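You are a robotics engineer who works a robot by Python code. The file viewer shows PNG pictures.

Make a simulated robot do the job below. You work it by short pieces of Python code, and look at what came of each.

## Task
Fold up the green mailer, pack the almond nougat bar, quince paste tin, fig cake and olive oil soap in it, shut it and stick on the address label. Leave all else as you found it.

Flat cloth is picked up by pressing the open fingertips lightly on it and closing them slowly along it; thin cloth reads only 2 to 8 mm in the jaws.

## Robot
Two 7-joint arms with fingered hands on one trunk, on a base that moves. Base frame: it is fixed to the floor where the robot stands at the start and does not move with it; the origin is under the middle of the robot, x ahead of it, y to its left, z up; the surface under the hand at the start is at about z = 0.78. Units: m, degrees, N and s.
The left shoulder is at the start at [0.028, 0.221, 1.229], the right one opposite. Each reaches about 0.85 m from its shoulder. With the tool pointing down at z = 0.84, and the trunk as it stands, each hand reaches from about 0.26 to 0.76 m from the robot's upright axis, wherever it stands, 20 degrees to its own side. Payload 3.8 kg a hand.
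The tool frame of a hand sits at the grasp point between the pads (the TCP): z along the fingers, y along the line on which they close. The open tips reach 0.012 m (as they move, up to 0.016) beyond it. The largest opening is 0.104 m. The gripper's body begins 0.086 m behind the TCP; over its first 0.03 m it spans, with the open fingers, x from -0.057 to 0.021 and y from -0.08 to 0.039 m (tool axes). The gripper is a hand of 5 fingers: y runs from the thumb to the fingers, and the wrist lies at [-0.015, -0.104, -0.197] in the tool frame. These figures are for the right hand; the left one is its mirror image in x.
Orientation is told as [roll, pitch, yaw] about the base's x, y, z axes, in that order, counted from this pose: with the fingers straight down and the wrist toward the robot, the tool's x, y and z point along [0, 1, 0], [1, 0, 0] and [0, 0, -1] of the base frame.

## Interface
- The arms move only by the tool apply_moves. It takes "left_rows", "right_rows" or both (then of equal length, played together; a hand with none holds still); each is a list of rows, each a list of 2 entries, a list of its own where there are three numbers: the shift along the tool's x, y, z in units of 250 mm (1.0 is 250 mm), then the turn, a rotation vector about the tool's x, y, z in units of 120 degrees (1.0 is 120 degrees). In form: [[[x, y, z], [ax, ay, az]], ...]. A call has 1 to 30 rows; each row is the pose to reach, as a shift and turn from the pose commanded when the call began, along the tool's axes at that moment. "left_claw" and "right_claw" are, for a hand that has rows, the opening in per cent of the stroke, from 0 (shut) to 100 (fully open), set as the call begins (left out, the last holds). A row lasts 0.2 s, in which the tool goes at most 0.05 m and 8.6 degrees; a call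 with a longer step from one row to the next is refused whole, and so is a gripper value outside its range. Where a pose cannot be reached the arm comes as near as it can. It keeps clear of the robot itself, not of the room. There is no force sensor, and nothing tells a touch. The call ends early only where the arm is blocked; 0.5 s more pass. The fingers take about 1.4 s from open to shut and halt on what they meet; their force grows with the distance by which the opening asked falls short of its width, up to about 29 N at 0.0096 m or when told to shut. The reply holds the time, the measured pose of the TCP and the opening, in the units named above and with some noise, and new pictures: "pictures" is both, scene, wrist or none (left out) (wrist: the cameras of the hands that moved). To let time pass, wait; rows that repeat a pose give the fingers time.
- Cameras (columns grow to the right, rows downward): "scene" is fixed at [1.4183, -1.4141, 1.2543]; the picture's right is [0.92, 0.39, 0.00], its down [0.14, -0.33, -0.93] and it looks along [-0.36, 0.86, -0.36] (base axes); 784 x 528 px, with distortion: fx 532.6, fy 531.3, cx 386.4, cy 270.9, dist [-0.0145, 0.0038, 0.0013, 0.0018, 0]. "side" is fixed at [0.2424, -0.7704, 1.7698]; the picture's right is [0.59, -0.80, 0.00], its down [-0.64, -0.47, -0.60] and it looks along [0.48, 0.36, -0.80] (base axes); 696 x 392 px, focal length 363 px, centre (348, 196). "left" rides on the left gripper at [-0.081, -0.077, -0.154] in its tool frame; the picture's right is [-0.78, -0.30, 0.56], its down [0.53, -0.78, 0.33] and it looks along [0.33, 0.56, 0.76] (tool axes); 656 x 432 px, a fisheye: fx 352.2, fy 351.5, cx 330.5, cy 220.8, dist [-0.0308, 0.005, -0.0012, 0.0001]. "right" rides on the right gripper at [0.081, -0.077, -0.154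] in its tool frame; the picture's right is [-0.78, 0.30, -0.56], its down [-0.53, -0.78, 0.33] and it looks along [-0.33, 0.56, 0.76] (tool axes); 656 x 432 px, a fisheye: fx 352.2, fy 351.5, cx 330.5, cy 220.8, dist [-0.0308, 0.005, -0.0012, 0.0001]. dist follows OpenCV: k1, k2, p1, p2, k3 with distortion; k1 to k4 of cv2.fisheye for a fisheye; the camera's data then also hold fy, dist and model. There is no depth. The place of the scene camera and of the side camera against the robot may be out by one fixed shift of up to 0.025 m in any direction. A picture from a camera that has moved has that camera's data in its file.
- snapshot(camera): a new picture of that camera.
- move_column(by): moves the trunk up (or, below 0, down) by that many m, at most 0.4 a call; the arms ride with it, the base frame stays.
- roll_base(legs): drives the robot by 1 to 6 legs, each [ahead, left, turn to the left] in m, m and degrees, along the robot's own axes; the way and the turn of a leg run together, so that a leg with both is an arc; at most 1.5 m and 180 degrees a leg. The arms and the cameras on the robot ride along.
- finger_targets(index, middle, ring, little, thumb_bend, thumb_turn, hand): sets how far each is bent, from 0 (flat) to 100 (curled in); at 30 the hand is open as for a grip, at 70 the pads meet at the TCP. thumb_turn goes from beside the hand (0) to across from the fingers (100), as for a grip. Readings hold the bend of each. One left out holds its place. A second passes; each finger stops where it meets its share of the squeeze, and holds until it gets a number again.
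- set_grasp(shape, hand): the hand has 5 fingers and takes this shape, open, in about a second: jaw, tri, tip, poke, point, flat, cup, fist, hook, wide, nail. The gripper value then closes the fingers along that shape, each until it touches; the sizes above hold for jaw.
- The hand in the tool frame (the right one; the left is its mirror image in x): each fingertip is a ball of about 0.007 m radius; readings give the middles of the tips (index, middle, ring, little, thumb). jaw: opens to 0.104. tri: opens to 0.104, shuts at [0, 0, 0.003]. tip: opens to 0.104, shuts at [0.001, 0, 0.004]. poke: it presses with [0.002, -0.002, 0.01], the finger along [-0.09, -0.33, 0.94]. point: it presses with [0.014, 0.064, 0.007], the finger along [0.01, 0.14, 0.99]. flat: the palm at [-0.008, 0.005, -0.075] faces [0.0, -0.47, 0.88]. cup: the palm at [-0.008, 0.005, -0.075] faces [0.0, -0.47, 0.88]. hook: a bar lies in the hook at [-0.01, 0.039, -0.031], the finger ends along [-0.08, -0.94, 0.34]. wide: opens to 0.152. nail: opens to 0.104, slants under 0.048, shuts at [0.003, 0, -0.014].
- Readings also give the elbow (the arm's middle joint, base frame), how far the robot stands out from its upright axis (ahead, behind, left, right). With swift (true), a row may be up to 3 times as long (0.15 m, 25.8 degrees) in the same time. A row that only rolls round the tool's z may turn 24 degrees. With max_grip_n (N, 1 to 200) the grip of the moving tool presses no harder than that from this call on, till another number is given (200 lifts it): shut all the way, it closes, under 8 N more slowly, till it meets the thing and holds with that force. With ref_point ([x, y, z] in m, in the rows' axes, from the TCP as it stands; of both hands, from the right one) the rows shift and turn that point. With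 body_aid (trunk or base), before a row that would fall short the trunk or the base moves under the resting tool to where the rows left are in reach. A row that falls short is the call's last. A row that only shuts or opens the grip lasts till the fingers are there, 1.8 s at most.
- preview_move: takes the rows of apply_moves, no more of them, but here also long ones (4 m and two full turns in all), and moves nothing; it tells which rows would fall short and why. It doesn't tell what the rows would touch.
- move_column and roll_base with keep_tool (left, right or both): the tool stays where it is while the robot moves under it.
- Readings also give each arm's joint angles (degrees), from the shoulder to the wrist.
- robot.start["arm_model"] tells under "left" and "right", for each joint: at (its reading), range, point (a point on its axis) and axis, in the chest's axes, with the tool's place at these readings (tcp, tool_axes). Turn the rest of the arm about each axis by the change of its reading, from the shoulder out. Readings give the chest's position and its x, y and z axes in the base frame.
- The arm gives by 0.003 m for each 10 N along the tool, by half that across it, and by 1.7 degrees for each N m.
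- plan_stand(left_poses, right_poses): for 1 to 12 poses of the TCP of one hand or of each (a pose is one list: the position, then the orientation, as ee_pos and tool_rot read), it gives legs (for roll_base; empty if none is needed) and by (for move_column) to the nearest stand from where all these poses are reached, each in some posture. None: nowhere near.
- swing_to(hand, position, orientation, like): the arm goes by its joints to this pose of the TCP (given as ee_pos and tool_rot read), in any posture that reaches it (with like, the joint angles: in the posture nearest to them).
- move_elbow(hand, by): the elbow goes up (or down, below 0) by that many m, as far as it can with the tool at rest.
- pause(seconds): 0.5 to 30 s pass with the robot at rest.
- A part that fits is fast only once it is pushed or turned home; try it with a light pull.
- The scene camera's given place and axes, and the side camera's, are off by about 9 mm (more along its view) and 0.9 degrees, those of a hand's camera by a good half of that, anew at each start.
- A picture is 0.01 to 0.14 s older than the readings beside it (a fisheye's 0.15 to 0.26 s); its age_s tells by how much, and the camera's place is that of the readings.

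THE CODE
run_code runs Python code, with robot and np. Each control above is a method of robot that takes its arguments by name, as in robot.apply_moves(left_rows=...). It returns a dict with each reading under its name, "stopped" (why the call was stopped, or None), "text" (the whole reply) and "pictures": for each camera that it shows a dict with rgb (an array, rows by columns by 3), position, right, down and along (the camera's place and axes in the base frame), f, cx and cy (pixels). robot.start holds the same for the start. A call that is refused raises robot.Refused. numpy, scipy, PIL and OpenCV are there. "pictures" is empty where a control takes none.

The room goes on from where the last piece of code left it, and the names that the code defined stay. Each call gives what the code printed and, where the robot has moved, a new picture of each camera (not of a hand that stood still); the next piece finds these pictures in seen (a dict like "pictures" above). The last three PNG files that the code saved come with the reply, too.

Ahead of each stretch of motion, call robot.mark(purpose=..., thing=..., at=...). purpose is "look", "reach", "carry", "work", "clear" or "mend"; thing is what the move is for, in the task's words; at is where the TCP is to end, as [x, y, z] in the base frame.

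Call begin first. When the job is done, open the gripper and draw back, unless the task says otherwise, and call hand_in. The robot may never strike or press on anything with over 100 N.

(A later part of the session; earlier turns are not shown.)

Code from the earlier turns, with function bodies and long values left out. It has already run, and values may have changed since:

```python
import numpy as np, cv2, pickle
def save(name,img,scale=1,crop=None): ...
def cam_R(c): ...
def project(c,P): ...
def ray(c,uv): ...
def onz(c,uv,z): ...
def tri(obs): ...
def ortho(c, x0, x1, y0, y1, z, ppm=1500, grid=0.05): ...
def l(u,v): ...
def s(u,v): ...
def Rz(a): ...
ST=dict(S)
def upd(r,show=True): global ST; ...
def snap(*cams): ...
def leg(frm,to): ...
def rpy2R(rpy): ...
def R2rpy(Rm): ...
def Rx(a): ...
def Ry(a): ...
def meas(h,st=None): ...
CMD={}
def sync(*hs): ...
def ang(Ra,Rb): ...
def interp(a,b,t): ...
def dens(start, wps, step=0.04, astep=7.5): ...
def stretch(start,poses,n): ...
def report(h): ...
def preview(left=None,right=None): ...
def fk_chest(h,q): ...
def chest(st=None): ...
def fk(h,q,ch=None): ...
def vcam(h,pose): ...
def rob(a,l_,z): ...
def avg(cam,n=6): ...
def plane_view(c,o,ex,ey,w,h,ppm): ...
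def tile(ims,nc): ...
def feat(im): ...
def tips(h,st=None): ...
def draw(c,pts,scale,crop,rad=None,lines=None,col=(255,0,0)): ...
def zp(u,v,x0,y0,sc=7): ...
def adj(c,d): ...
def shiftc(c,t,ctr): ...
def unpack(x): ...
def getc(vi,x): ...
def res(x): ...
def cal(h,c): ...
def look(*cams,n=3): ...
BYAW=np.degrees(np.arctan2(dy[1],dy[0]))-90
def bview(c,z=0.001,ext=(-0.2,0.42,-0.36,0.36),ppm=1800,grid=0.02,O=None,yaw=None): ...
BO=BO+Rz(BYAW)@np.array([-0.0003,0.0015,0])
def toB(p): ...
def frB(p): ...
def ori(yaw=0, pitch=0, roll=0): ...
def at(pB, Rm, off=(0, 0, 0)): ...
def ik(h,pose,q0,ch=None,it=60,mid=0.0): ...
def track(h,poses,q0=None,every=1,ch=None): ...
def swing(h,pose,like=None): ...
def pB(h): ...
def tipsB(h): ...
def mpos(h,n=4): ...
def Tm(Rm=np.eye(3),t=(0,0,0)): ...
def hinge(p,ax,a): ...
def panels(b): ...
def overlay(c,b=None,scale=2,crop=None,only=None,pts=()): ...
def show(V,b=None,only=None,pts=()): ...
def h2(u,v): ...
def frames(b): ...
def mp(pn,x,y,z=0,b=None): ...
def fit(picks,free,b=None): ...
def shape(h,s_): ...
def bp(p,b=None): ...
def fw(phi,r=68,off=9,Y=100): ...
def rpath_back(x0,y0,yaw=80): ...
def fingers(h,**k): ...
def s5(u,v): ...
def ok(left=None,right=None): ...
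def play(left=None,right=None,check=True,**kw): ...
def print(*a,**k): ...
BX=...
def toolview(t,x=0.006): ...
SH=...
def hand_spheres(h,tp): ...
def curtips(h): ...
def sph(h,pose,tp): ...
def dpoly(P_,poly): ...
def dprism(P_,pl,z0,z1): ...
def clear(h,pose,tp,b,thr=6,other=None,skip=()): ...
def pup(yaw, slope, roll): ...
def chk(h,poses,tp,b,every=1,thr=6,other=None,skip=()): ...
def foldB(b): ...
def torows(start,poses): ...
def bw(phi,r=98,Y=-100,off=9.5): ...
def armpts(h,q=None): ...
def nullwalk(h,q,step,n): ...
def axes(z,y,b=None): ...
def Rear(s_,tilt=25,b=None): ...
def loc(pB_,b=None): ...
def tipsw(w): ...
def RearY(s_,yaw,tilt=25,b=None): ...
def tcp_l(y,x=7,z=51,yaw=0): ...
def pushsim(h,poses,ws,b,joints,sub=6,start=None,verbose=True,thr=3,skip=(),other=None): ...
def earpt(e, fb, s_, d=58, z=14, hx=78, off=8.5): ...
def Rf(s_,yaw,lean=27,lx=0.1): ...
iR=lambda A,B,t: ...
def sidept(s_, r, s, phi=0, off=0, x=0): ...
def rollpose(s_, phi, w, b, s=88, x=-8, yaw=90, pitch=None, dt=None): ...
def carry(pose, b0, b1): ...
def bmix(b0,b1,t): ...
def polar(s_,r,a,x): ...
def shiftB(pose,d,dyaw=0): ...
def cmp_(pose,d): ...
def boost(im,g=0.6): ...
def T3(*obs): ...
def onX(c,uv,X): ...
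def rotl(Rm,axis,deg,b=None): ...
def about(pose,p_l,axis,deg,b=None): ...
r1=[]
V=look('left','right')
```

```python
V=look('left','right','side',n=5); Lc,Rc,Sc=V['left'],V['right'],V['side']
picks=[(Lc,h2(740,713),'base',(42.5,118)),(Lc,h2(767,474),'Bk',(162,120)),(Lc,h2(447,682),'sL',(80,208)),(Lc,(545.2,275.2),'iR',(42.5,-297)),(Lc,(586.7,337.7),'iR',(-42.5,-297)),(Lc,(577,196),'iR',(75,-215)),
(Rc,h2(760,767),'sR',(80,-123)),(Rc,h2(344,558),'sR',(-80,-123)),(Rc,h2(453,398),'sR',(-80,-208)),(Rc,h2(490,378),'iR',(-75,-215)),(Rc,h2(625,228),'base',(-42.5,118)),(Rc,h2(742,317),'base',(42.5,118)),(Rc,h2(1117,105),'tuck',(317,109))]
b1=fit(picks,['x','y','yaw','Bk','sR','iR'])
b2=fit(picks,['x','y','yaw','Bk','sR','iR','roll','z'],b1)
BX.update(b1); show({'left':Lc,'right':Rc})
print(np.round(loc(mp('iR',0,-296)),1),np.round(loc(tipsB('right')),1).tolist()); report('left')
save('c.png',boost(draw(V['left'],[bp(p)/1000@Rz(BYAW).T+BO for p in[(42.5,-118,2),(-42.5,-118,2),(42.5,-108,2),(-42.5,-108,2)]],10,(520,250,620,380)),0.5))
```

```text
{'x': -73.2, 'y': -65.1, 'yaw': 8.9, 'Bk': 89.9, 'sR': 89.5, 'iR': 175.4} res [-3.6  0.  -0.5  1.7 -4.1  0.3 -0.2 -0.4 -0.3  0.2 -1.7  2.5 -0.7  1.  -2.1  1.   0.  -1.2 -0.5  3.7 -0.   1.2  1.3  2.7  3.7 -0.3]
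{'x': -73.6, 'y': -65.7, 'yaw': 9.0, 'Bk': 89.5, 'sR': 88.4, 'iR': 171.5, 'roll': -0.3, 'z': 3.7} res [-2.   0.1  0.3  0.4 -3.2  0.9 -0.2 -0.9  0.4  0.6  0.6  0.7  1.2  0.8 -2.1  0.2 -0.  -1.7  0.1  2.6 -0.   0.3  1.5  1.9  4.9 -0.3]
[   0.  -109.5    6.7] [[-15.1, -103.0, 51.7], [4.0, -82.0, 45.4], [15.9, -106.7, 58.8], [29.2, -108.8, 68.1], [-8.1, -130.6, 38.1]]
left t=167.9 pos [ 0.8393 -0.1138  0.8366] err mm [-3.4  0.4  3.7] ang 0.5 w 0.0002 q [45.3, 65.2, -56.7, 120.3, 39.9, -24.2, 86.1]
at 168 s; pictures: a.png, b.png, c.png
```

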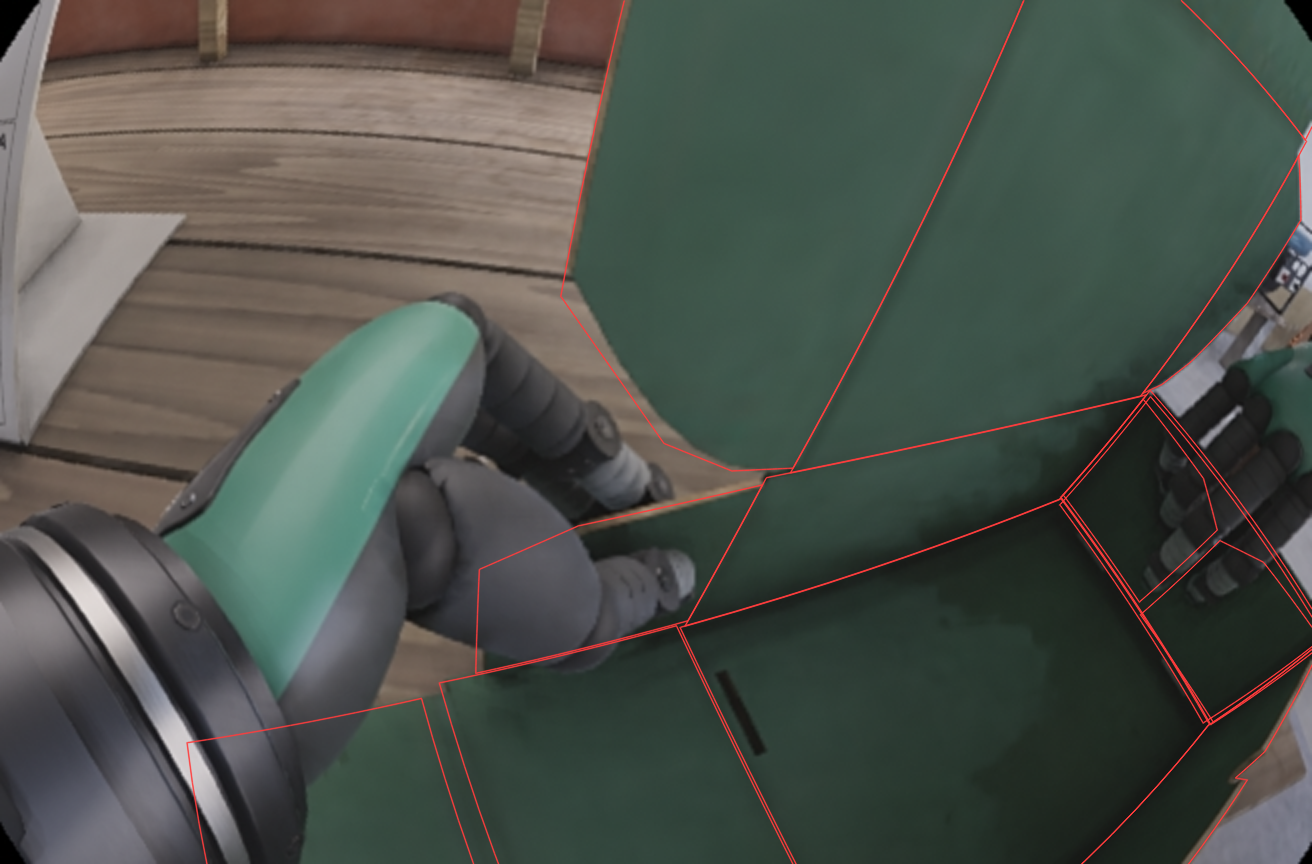

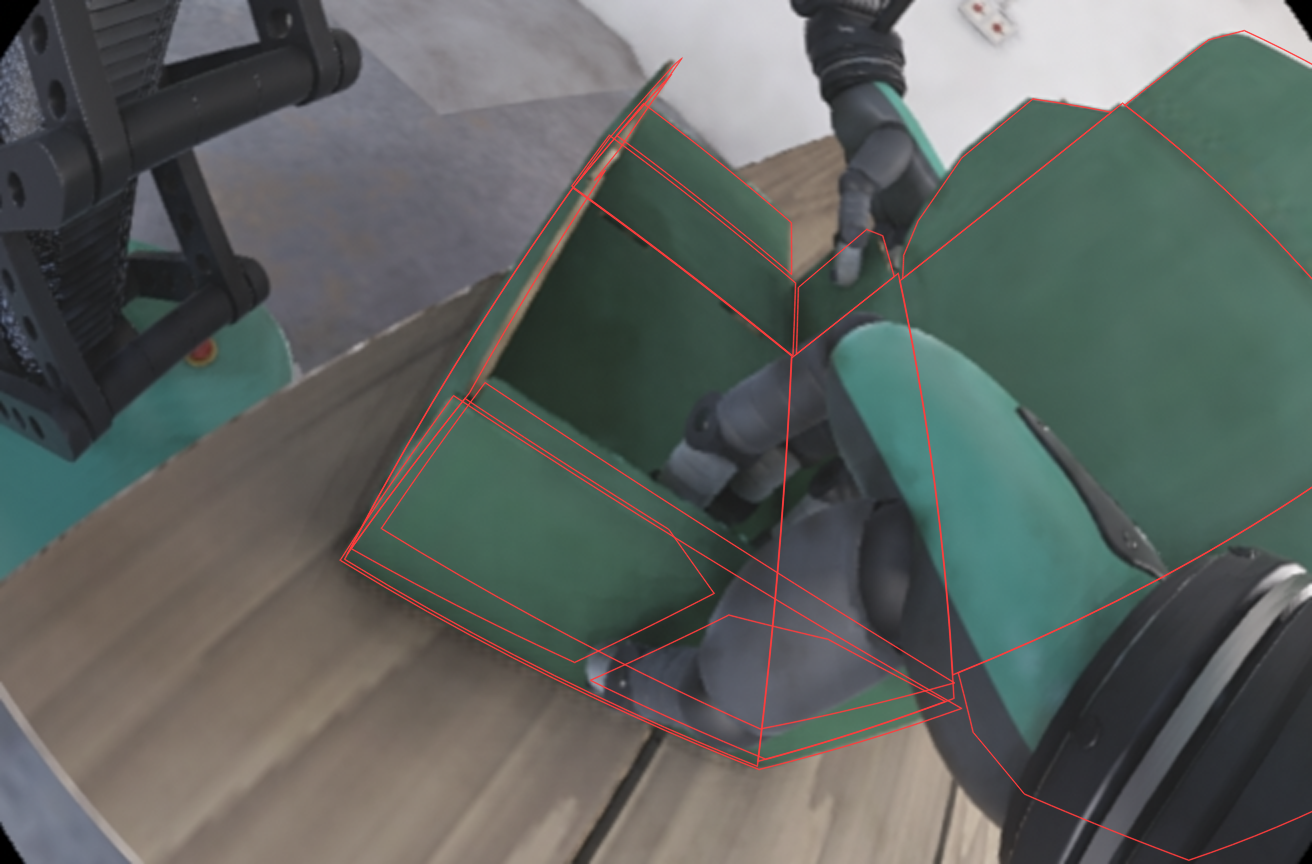

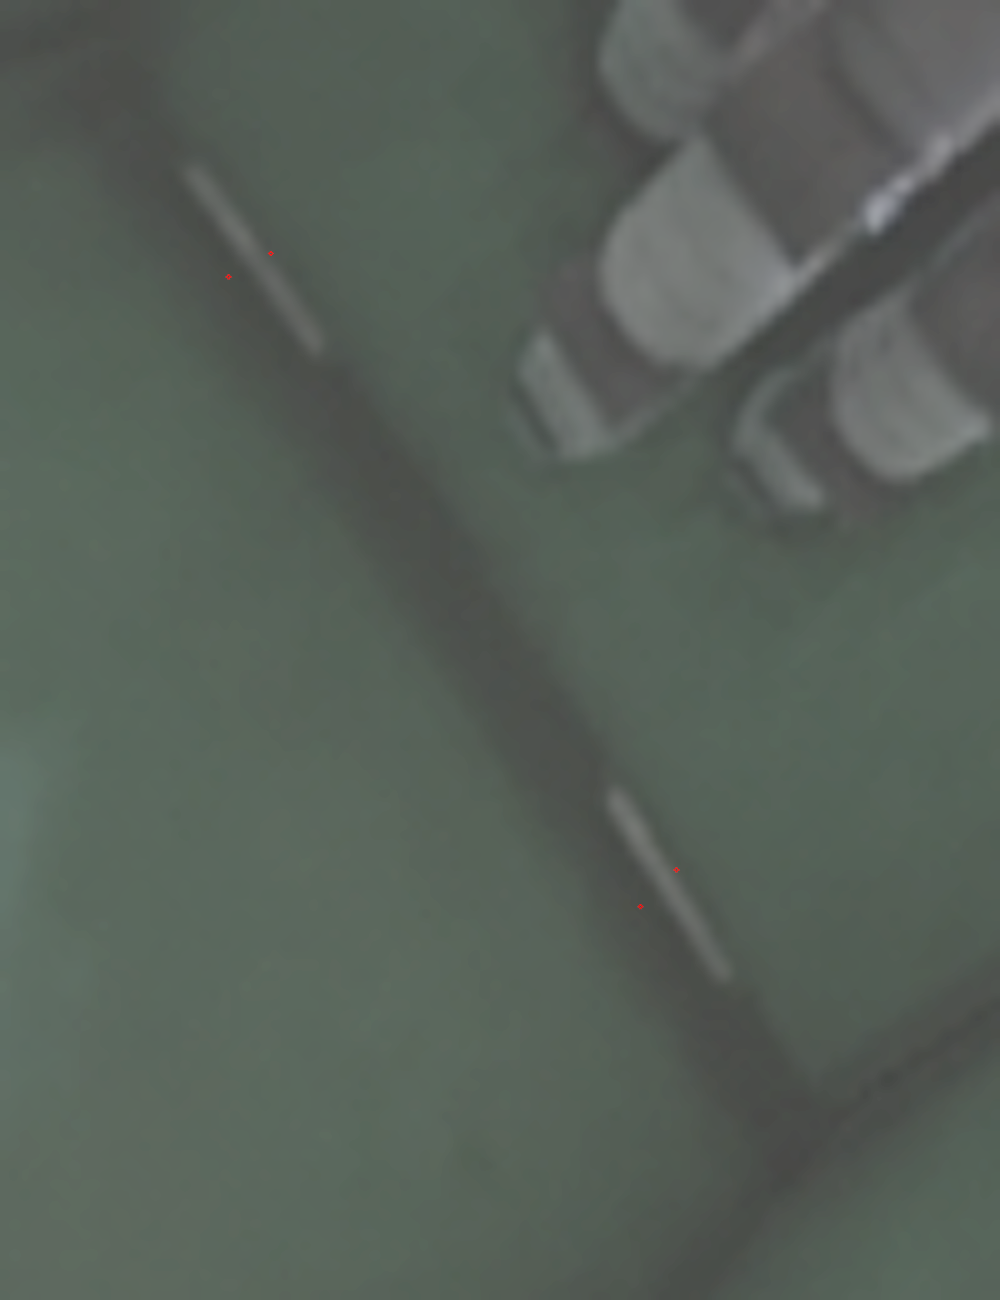

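```python
fingers('right',index=58,middle=58,ring=58,little=58)
report('right'); report('left')
V=look('left','right',n=4); Lc=V['left']
print(np.round(loc(tipsB('right')),1).tolist())
show(V)
save('c.png',boost(draw(Lc,[bp(p)/1000@Rz(BYAW).T+BO for p in[(42.5,-118,2),(-42.5,-118,2),(42.5,-108,2),(-42.5,-108,2)]],10,(520,250,620,380)),0.5))
```

```text
[56.0, 54.0, 57.0, 59.0, 53.0, 100.0] [[0.0066, 0.0262, 0.0043], [-0.0095, 0.0291, 0.0025], [-0.0242, 0.025, -0.0015], [-0.0439, 0.0245, -0.0123], [-0.0009, -0.0317, 0.0026]]
right t=169.9 pos [ 0.5865 -0.03    0.829 ] err mm [-2.2  0.2  1. ] ang 0.4 w 0.0421 q [45.6, 50.0, -33.2, 96.8, 105.3, -83.2, -69.3]
left t=169.9 pos [ 0.8417 -0.1147  0.8362] err mm [-1.  -0.5  3.3] ang 0.3 w 0.0002 q [45.3, 65.3, -56.7, 120.2, 40.0, -24.2, 86.1]
[[-13.0, -78.4, 51.6], [3.1, -76.3, 54.0], [17.8, -81.5, 56.9], [37.4, -84.7, 67.2], [-6.6, -135.4, 40.4]]
at 170 s; pictures: scene, right, side, a.png, b.png, c.png
```

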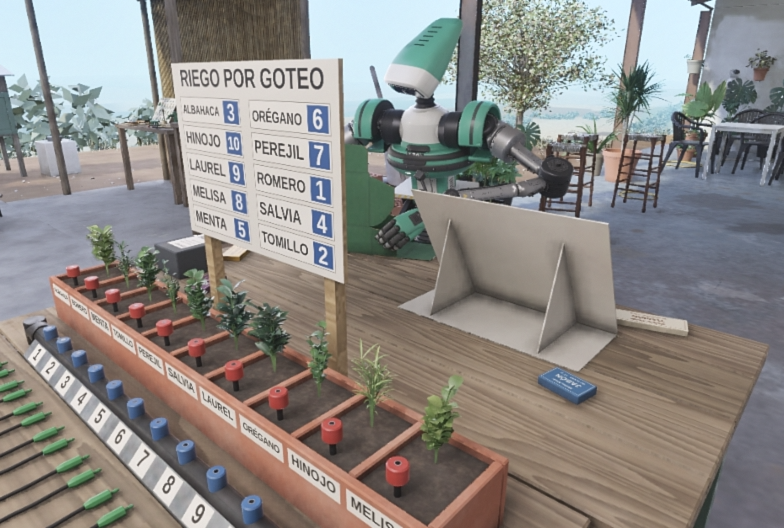

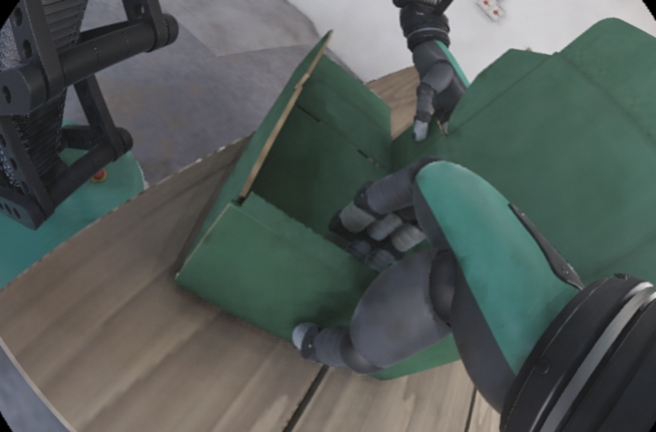

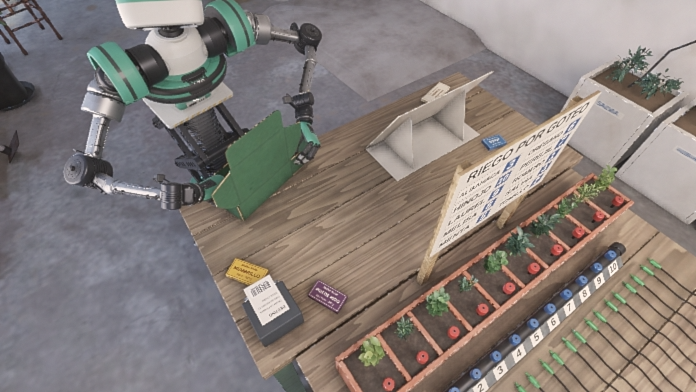

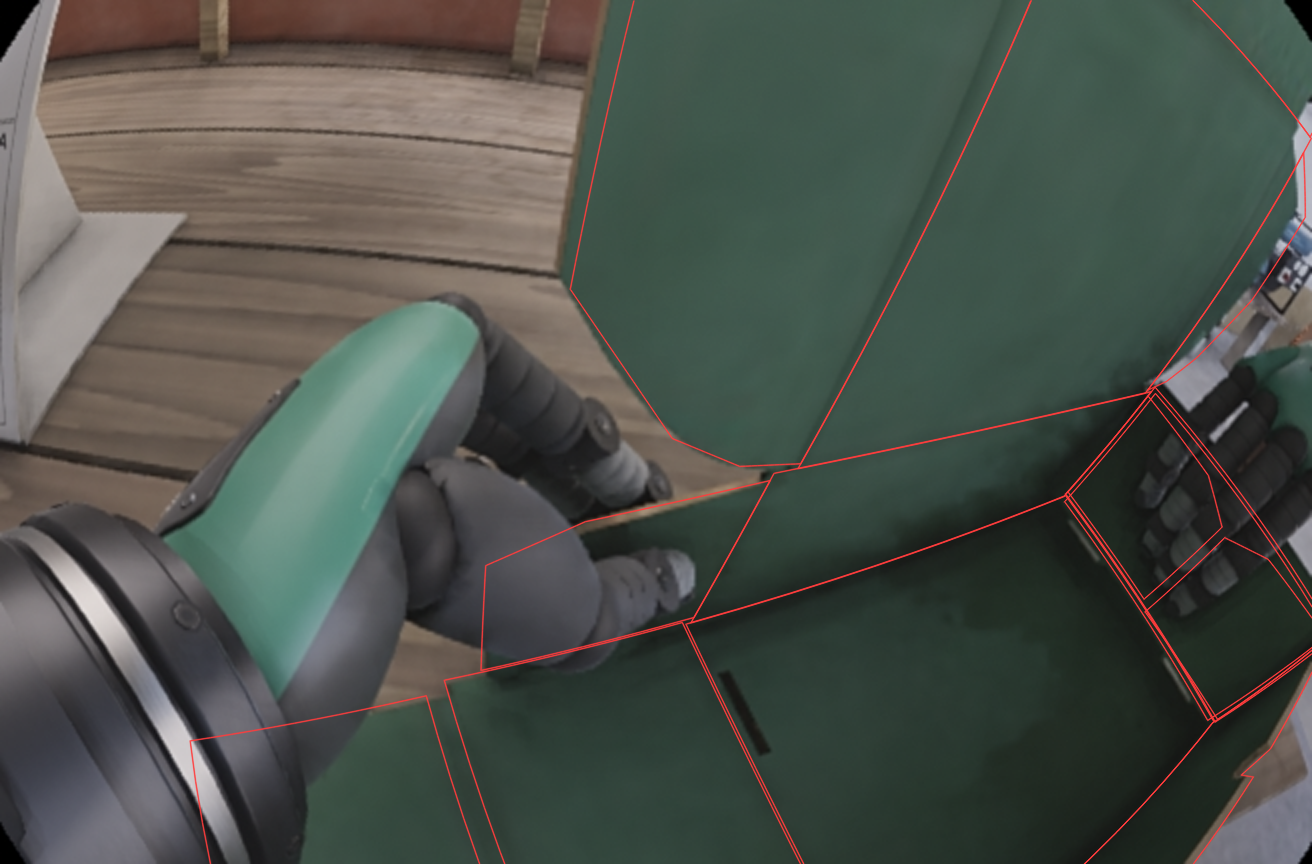

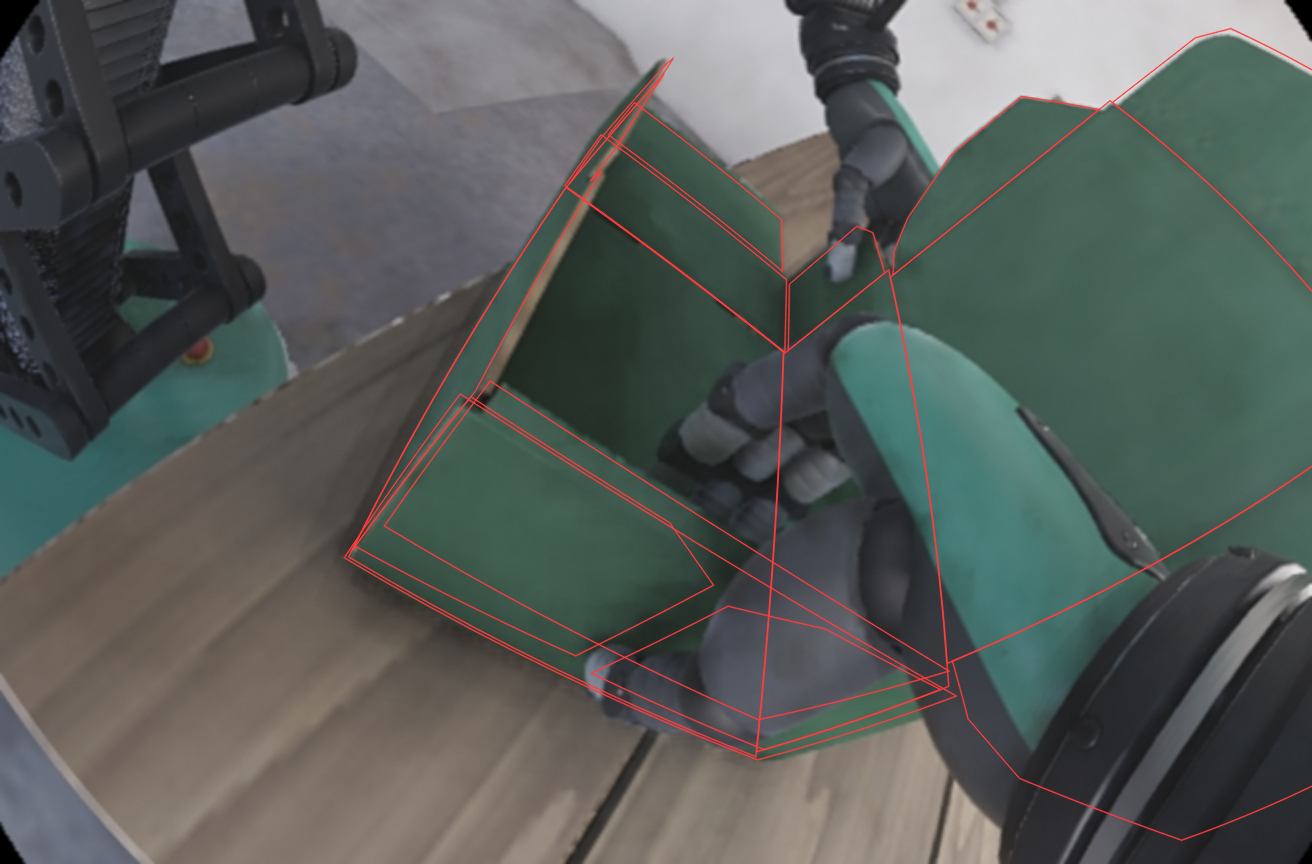

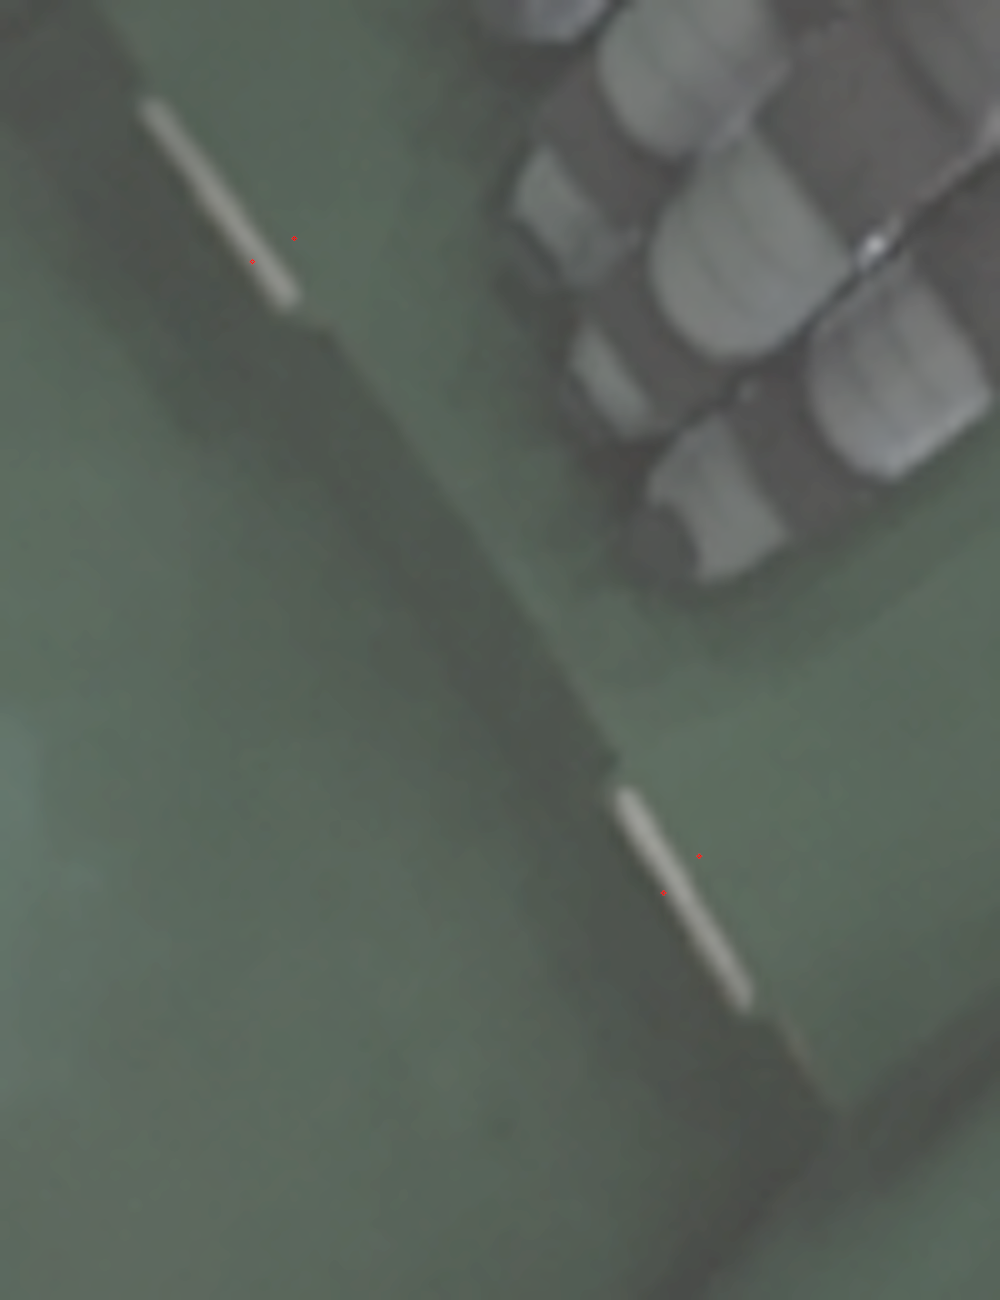

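```python
Lc,Rc=V['left'],V['right']
picks=[(Lc,h2(744,713),'base',(42.5,115.5)),(Lc,h2(765,472),'Bk',(162,120)),(Lc,h2(449,682),'sL',(80,208)),(Lc,(541.5,270),'iR',(42.5,-298)),(Lc,(588,339.5),'iR',(-42.5,-298)),
(Rc,h2(760,760),'sR',(80,-123)),(Rc,h2(354,560),'sR',(-80,-123)),(Rc,h2(463,405),'sR',(-80,-208)),(Rc,h2(500,383),'iR',(-75,-215)),(Rc,h2(618,227),'base',(-42.5,115.5)),(Rc,h2(1106,106),'tuck',(317,109))]
b1=fit(picks,['x','y','yaw','Bk','sR','iR'],{**BX,'sR':85,'iR':150})
BX.update(b1)
tp=curtips('right'); print(np.round(loc(tipsB('right')),1).tolist())
TH=np.array([-0.0005,-0.031,0.0027])
r1=[at(bp((-6,y_,z_)),ori(BX['yaw']+90,p_),TH) for y_,z_,p_ in((-136,33,9),(-135.5,25,6),(-135,18,3),(-131,18,3))]
for ps in r1: print(np.round(loc(toB(ps[0]+ps[1]@tp[1]/1000)*1000)),clear('right',ps,tp,{**BX,'sR':88,'iR':160},8))
cl=np.array([[6.8,-3,-5],[-11,-3,-5],[-24,-4,-12],[-37,-4,-22],[-0.4,-31.7,3]])
print(clear('right',r1[-1],cl,{**BX,'sR':90,'iR':180},8))
```

```text
{'x': -72.8, 'y': -64.4, 'yaw': 9.3, 'Bk': 89.2, 'sR': 88.2, 'iR': 134.4} res [-0.3 -1.8  1.9 -0.1 -4.   0.6 -2.2 -1.1  0.   3.3 -0.  -1.2 -3.1 -0.2 -0.5 -0.5  0.7  2.4 -0.7  1.9  3.8 -0.4]
[[-14.0, -79.0, 51.6], [2.1, -76.9, 54.0], [16.7, -82.3, 56.9], [36.3, -85.6, 67.2], [-8.1, -136.0, 40.4]]
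[  3. -77.  43.] {'thumbT/sR': 4, 'thumb2/sR': 6}
[  3. -76.  31.] {'thumbT/sR': 4, 'thumb2/sR': 6, 'thumb1/sR': 6, 'indexT/iR': 7, 'ringT/iR': 8}
[  3. -75.  21.] {'thumb1/sR': 0, 'thumbT/sR': 4, 'indexT/iR': 4, 'thumb2/sR': 5, 'ringT/iR': 5, 'thumb1/iR': 7, 'middleT/iR': 7, 'littleT/iR': 8}
[  3. -71.  21.] {'thumb1/sR': -3, 'thumbT/sR': 0, 'thumb2/sR': 1, 'thumb1/iR': 3, 'thumbT/eBR': 6, 'thumbT/eFR': 7, 'thumb2/eBR': 7, 'indexT/iR': 8}
{'thumb1/sR': -1, 'thumbT/sR': 0, 'thumb2/sR': 2, 'littleT/iR': 2, 'ringT/iR': 3, 'indexT/iR': 4, 'middleT/iR': 4, 'indexT/eFR': 5, 'middleT/eFR': 6, 'littleT/eBR': 6, 'thumbT/eBR': 6, 'thumb1/iR': 6, 'thumbT/eFR': 7, 'ringT/eBR': 7, 'thumbT/iR': 7, 'little2/iR': 7, 'thumb2/eBR': 8}
at 170 s; pictures: none, as the robot has not moved
```

```python
V={c:robot.snapshot(camera=c) for c in ['side','left','right','scene']}
print(type(V['side']), V['side'].keys())
```

```text
<class 'dict'> dict_keys(['stopped', 'text', 'taken', 'pictures'])
at 170 s; pictures: none, as the robot has not moved
```

```python
V=look('side','left','right','scene')
print(type(V), V.keys() if hasattr(V,'keys') else None)
import dis
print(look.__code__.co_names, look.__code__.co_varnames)
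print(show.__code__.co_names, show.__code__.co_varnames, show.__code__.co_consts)
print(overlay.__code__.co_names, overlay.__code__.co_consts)
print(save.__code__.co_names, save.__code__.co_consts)
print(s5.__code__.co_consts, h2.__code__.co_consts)
show(V,BX)
```

```text
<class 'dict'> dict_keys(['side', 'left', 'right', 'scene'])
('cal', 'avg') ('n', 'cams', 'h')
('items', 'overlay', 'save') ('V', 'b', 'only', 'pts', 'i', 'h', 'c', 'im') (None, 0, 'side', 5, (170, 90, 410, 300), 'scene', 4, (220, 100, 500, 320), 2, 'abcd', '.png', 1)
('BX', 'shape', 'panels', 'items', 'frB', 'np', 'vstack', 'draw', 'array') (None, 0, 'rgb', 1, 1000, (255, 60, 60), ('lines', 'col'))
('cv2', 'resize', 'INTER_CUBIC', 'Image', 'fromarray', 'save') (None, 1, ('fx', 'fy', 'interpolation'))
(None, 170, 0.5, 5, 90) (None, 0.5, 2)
at 170 s; pictures: b.png, c.png, d.png
```

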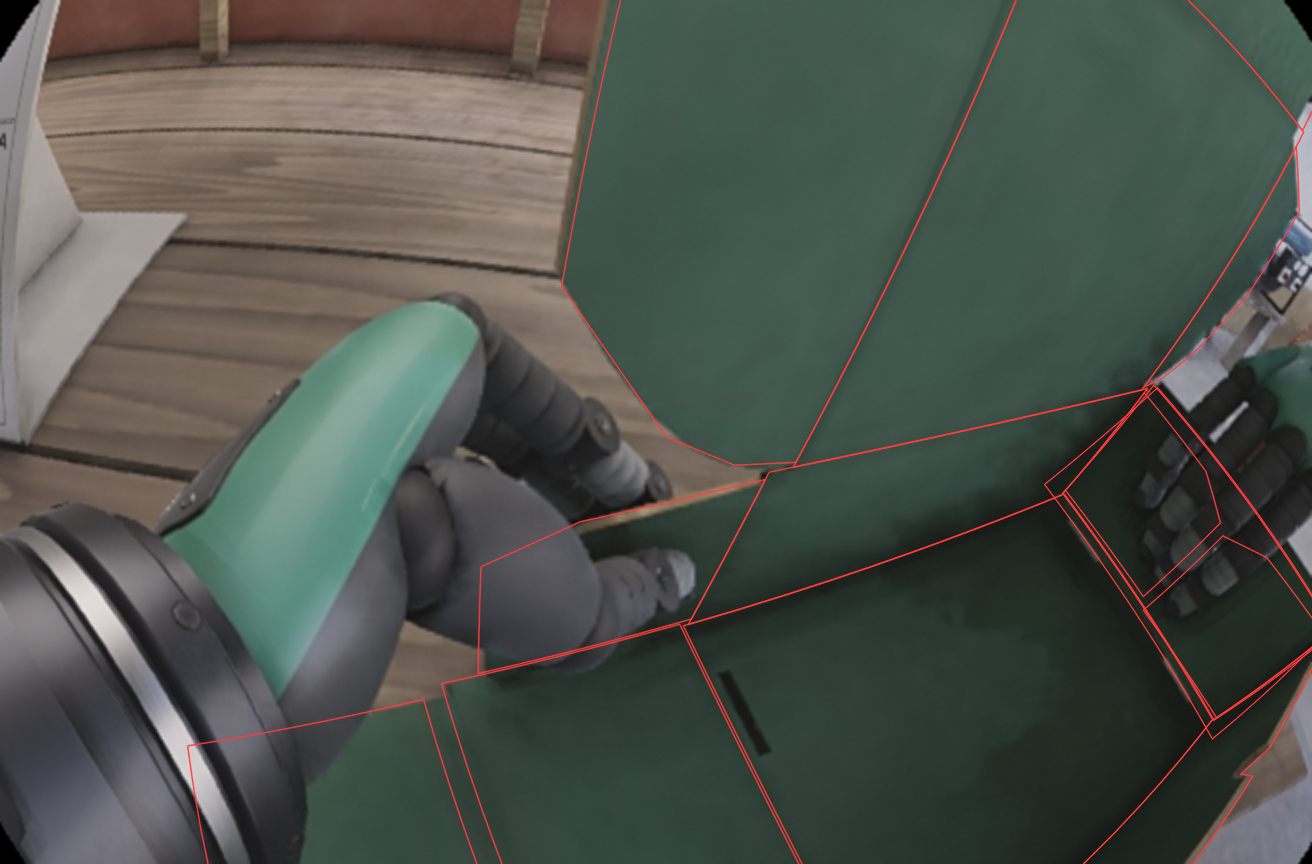

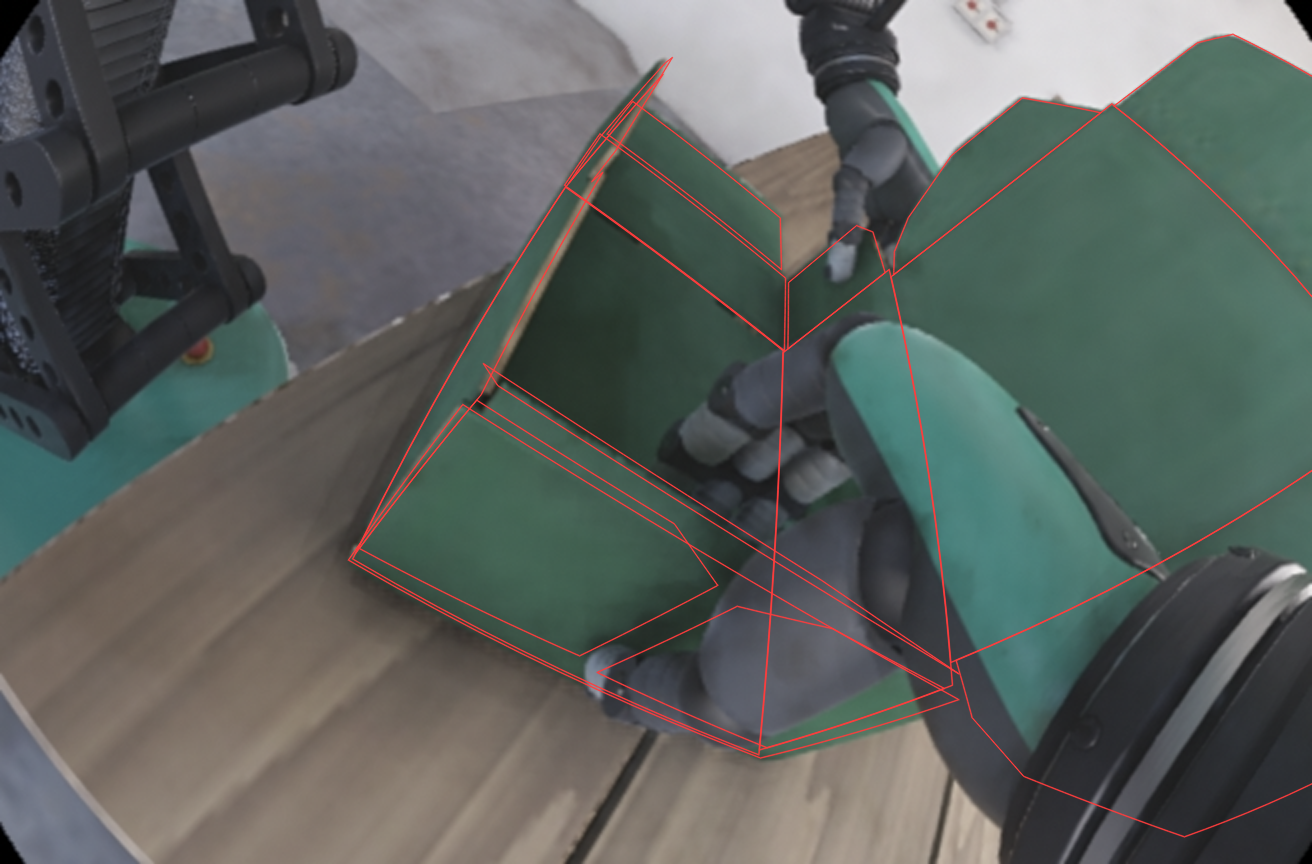

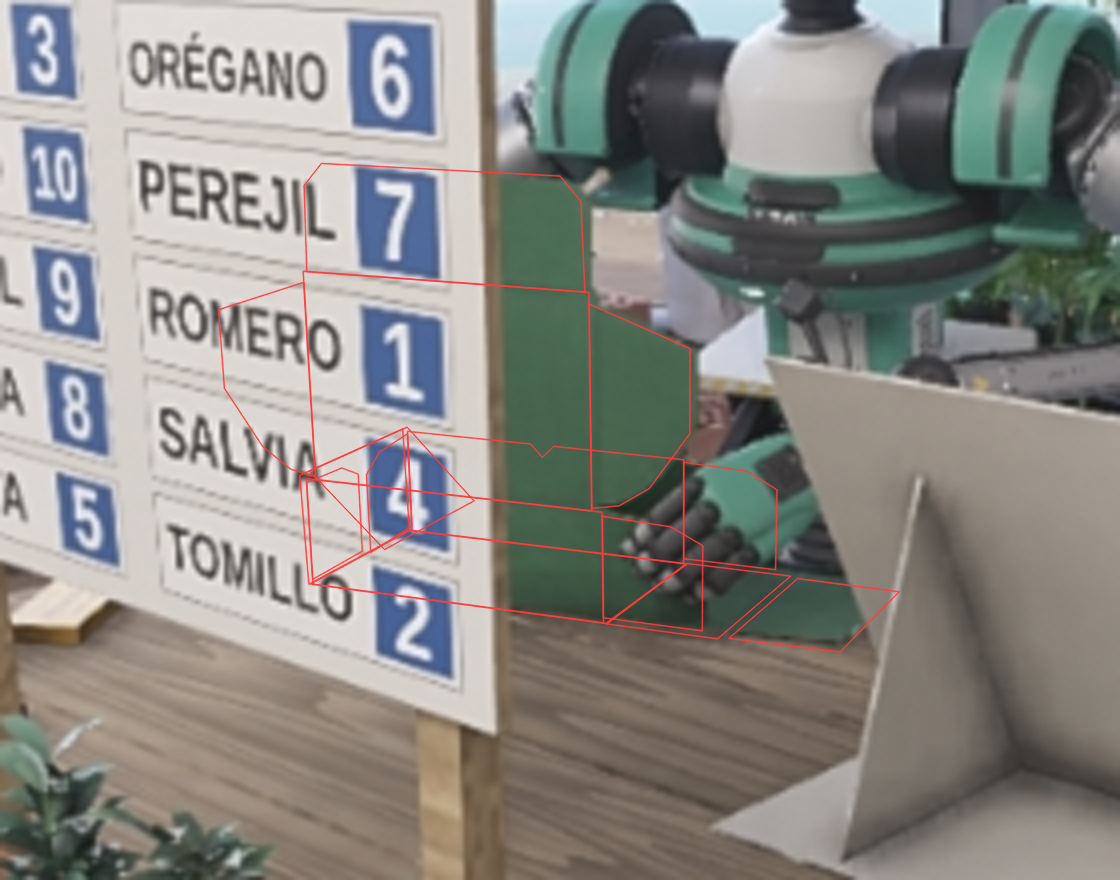

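```python
save('a.png',boost(V['left']['rgb'],0.55),5,(480,160,656,380))
save('b.png',boost(V['side']['rgb'],0.7),5,(170,90,410,300))
save('c.png',boost(V['right']['rgb'],0.6),3,(150,120,520,400))
report('right');report('left')
for p in r1: print(p)
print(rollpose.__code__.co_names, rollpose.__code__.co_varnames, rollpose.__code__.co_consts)
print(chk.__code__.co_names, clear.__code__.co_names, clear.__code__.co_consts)
print({k:(type(v),getattr(v,'shape',None)) for k,v in SH.items()})
```

```text
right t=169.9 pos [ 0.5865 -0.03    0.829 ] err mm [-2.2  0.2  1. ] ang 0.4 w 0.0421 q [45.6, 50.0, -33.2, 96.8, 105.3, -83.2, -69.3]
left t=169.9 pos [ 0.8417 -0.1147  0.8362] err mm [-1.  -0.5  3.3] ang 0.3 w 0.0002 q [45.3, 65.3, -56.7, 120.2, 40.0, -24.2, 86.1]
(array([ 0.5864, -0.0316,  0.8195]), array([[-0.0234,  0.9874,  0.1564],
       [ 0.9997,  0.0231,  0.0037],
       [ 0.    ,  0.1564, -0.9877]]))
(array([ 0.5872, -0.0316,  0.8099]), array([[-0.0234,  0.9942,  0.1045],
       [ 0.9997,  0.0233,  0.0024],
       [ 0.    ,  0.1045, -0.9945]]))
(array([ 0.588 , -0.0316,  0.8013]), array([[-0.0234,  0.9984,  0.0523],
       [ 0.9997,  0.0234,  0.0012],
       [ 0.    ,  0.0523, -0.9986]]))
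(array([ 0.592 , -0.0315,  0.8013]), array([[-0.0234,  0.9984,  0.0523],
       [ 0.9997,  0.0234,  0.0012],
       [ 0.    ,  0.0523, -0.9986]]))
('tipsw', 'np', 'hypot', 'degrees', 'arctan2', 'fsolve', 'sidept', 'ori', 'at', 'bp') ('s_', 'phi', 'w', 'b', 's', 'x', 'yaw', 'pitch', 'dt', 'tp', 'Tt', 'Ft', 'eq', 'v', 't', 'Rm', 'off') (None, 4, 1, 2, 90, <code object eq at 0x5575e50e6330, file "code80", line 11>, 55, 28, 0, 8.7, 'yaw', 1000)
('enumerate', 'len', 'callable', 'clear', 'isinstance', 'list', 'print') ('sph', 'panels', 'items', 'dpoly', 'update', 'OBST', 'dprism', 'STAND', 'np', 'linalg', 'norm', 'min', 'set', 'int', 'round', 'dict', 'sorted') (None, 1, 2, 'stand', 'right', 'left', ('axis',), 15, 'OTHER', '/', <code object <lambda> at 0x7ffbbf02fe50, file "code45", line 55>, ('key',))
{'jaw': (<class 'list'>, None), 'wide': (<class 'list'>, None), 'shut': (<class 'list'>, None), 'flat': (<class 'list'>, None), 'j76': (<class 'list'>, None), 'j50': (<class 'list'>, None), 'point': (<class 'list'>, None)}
at 170 s; pictures: a.png, b.png, c.png
```

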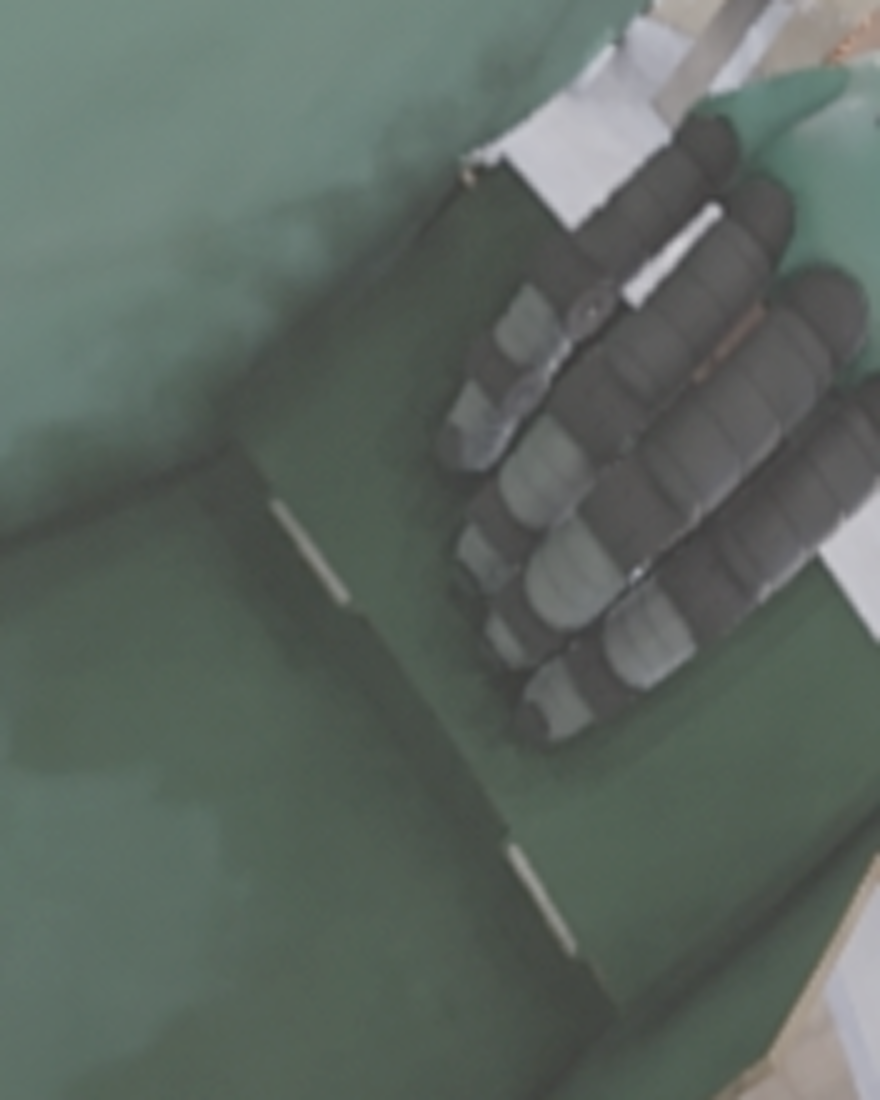

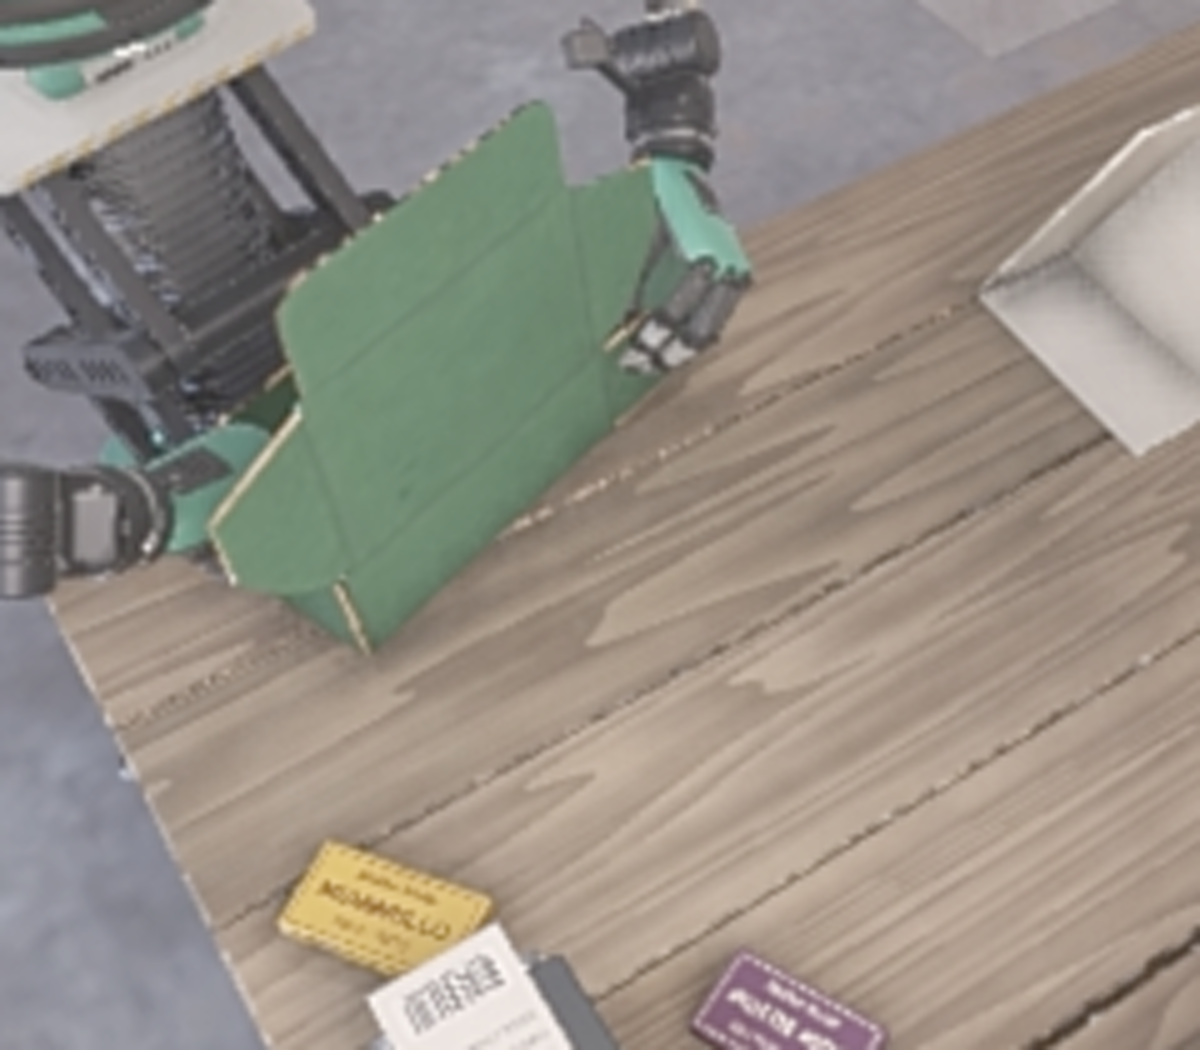

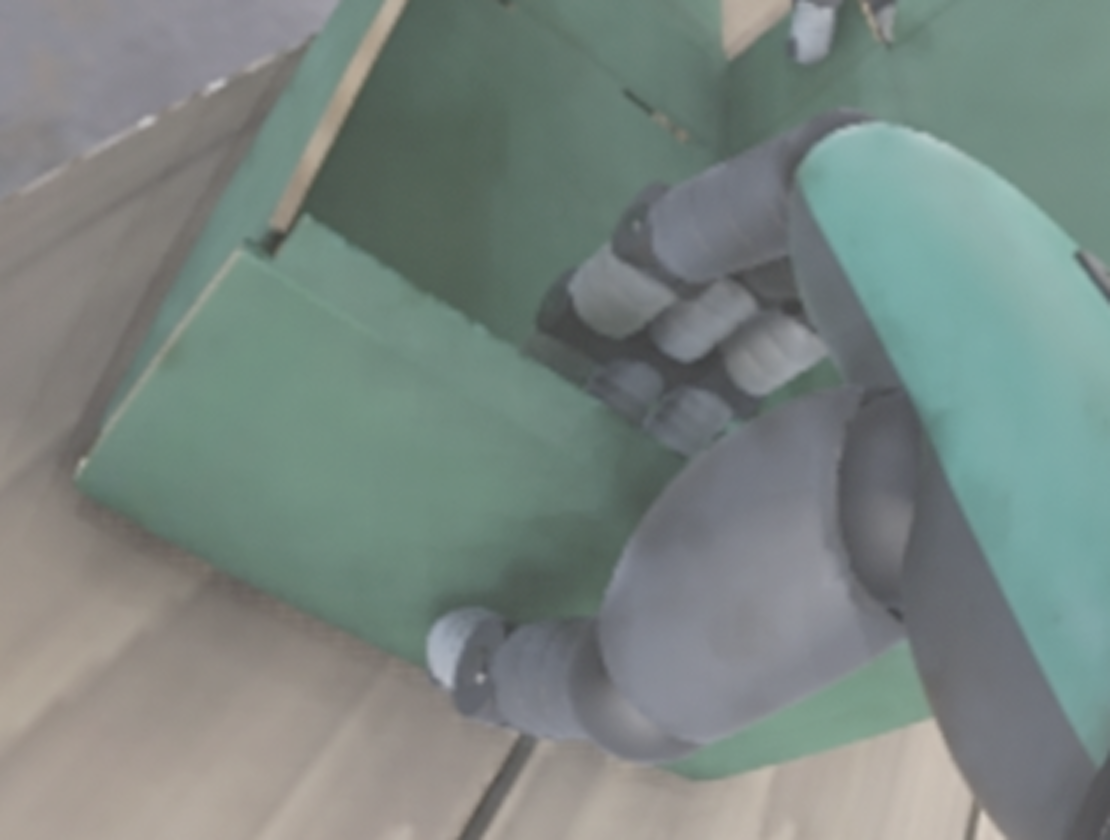

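```python
np.set_printoptions(precision=4,suppress=True,linewidth=170)
for k in ['jaw','j50','shut','j76']: print(k, np.round(np.array(SH[k])*1000,1).tolist())
print('cur', np.round(np.array(curtips('right'))*1000,1).tolist())
print(np.round([loc(t) for t in tipsB('right')],1))
print(ST.keys())
print({k:v for k,v in ST.items() if 'bend' in k or 'finger' in k})
```

```text
jaw [[5500.0, 57600.0, 3400.0], [-11300.0, 59000.0, 4500.0], [-28000.0, 59000.0, 400.0], [-43000.0, 57000.0, -19000.0], [0.0, -59500.0, 2000.0]]
j50 [[6100.0, 31000.0, 3800.0], [-11300.0, 31000.0, 3200.0], [-27300.0, 32300.0, 400.0], [-42400.0, 33000.0, -12500.0], [0.0, -32700.0, 2600.0]]
shut [[7000.0, 5000.0, 4000.0], [-11000.0, 5000.0, 4000.0], [-27500.0, 5000.0, 0.0], [-42000.0, 6000.0, -12000.0], [0.0, -9000.0, 3000.0]]
j76 [[6100.0, 64000.0, -100.0], [-10800.0, 65600.0, 200.0], [-28700.0, 65800.0, -3500.0], [-44300.0, 63200.0, -23400.0], [-400.0, -65100.0, -1500.0]]
cur [[6600.0, 26200.0, 4300.0], [-9500.0, 29100.0, 2500.0], [-24200.0, 25000.0, -1500.0], [-43900.0, 24500.0, -12300.0], [-900.0, -31700.0, 2600.0]]
[[ -14.   -79.    51.6]
 [   2.1  -76.9   54. ]
 [  16.7  -82.3   56.9]
 [  36.3  -85.6   67.2]
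 [  -8.1 -136.    40.4]]
dict_keys(['stopped', 'text', 'time_s', 'left_ee_pos', 'left_tool_rot', 'left_grip_width', 'left_shape', 'left_bend', 'left_fingertips', 'left_joint angles', 'left_elbow', 'right_ee_pos', 'right_tool_rot', 'right_grip_width', 'right_shape', 'right_bend', 'right_fingertips', 'right_joint angles', 'right_elbow', 'trunk travel left (down, up)', 'robot x, y, heading', 'stands out', 'chest position', 'chest axes', 'pictures', 'arm_model', 'taken', 'cut short', "left joints allow a turn about the tool's z of", "right joints allow a turn about the tool's z of", 'right hand out of reach, approached as far as the arm can', 'stopped in row 5 (right hand)'])
{'left_bend': [70.0, 71.0, 72.0, 72.0, 68.0, 100.0], 'left_fingertips': [[-0.0059, 0.0026, 0.0042], [0.0102, 0.0026, 0.0042], [0.0284, -0.0001, 0.0001], [0.0429, 0.0018, -0.0129], [-0.0004, -0.0094, 0.0017]], 'right_bend': [56.0, 54.0, 57.0, 59.0, 53.0, 100.0], 'right_fingertips': [[0.0066, 0.0262, 0.0043], [-0.0095, 0.0291, 0.0025], [-0.0242, 0.025, -0.0015], [-0.0439, 0.0245, -0.0123], [-0.0009, -0.0317, 0.0026]]}
at 170 s; pictures: none, as the robot has not moved
```

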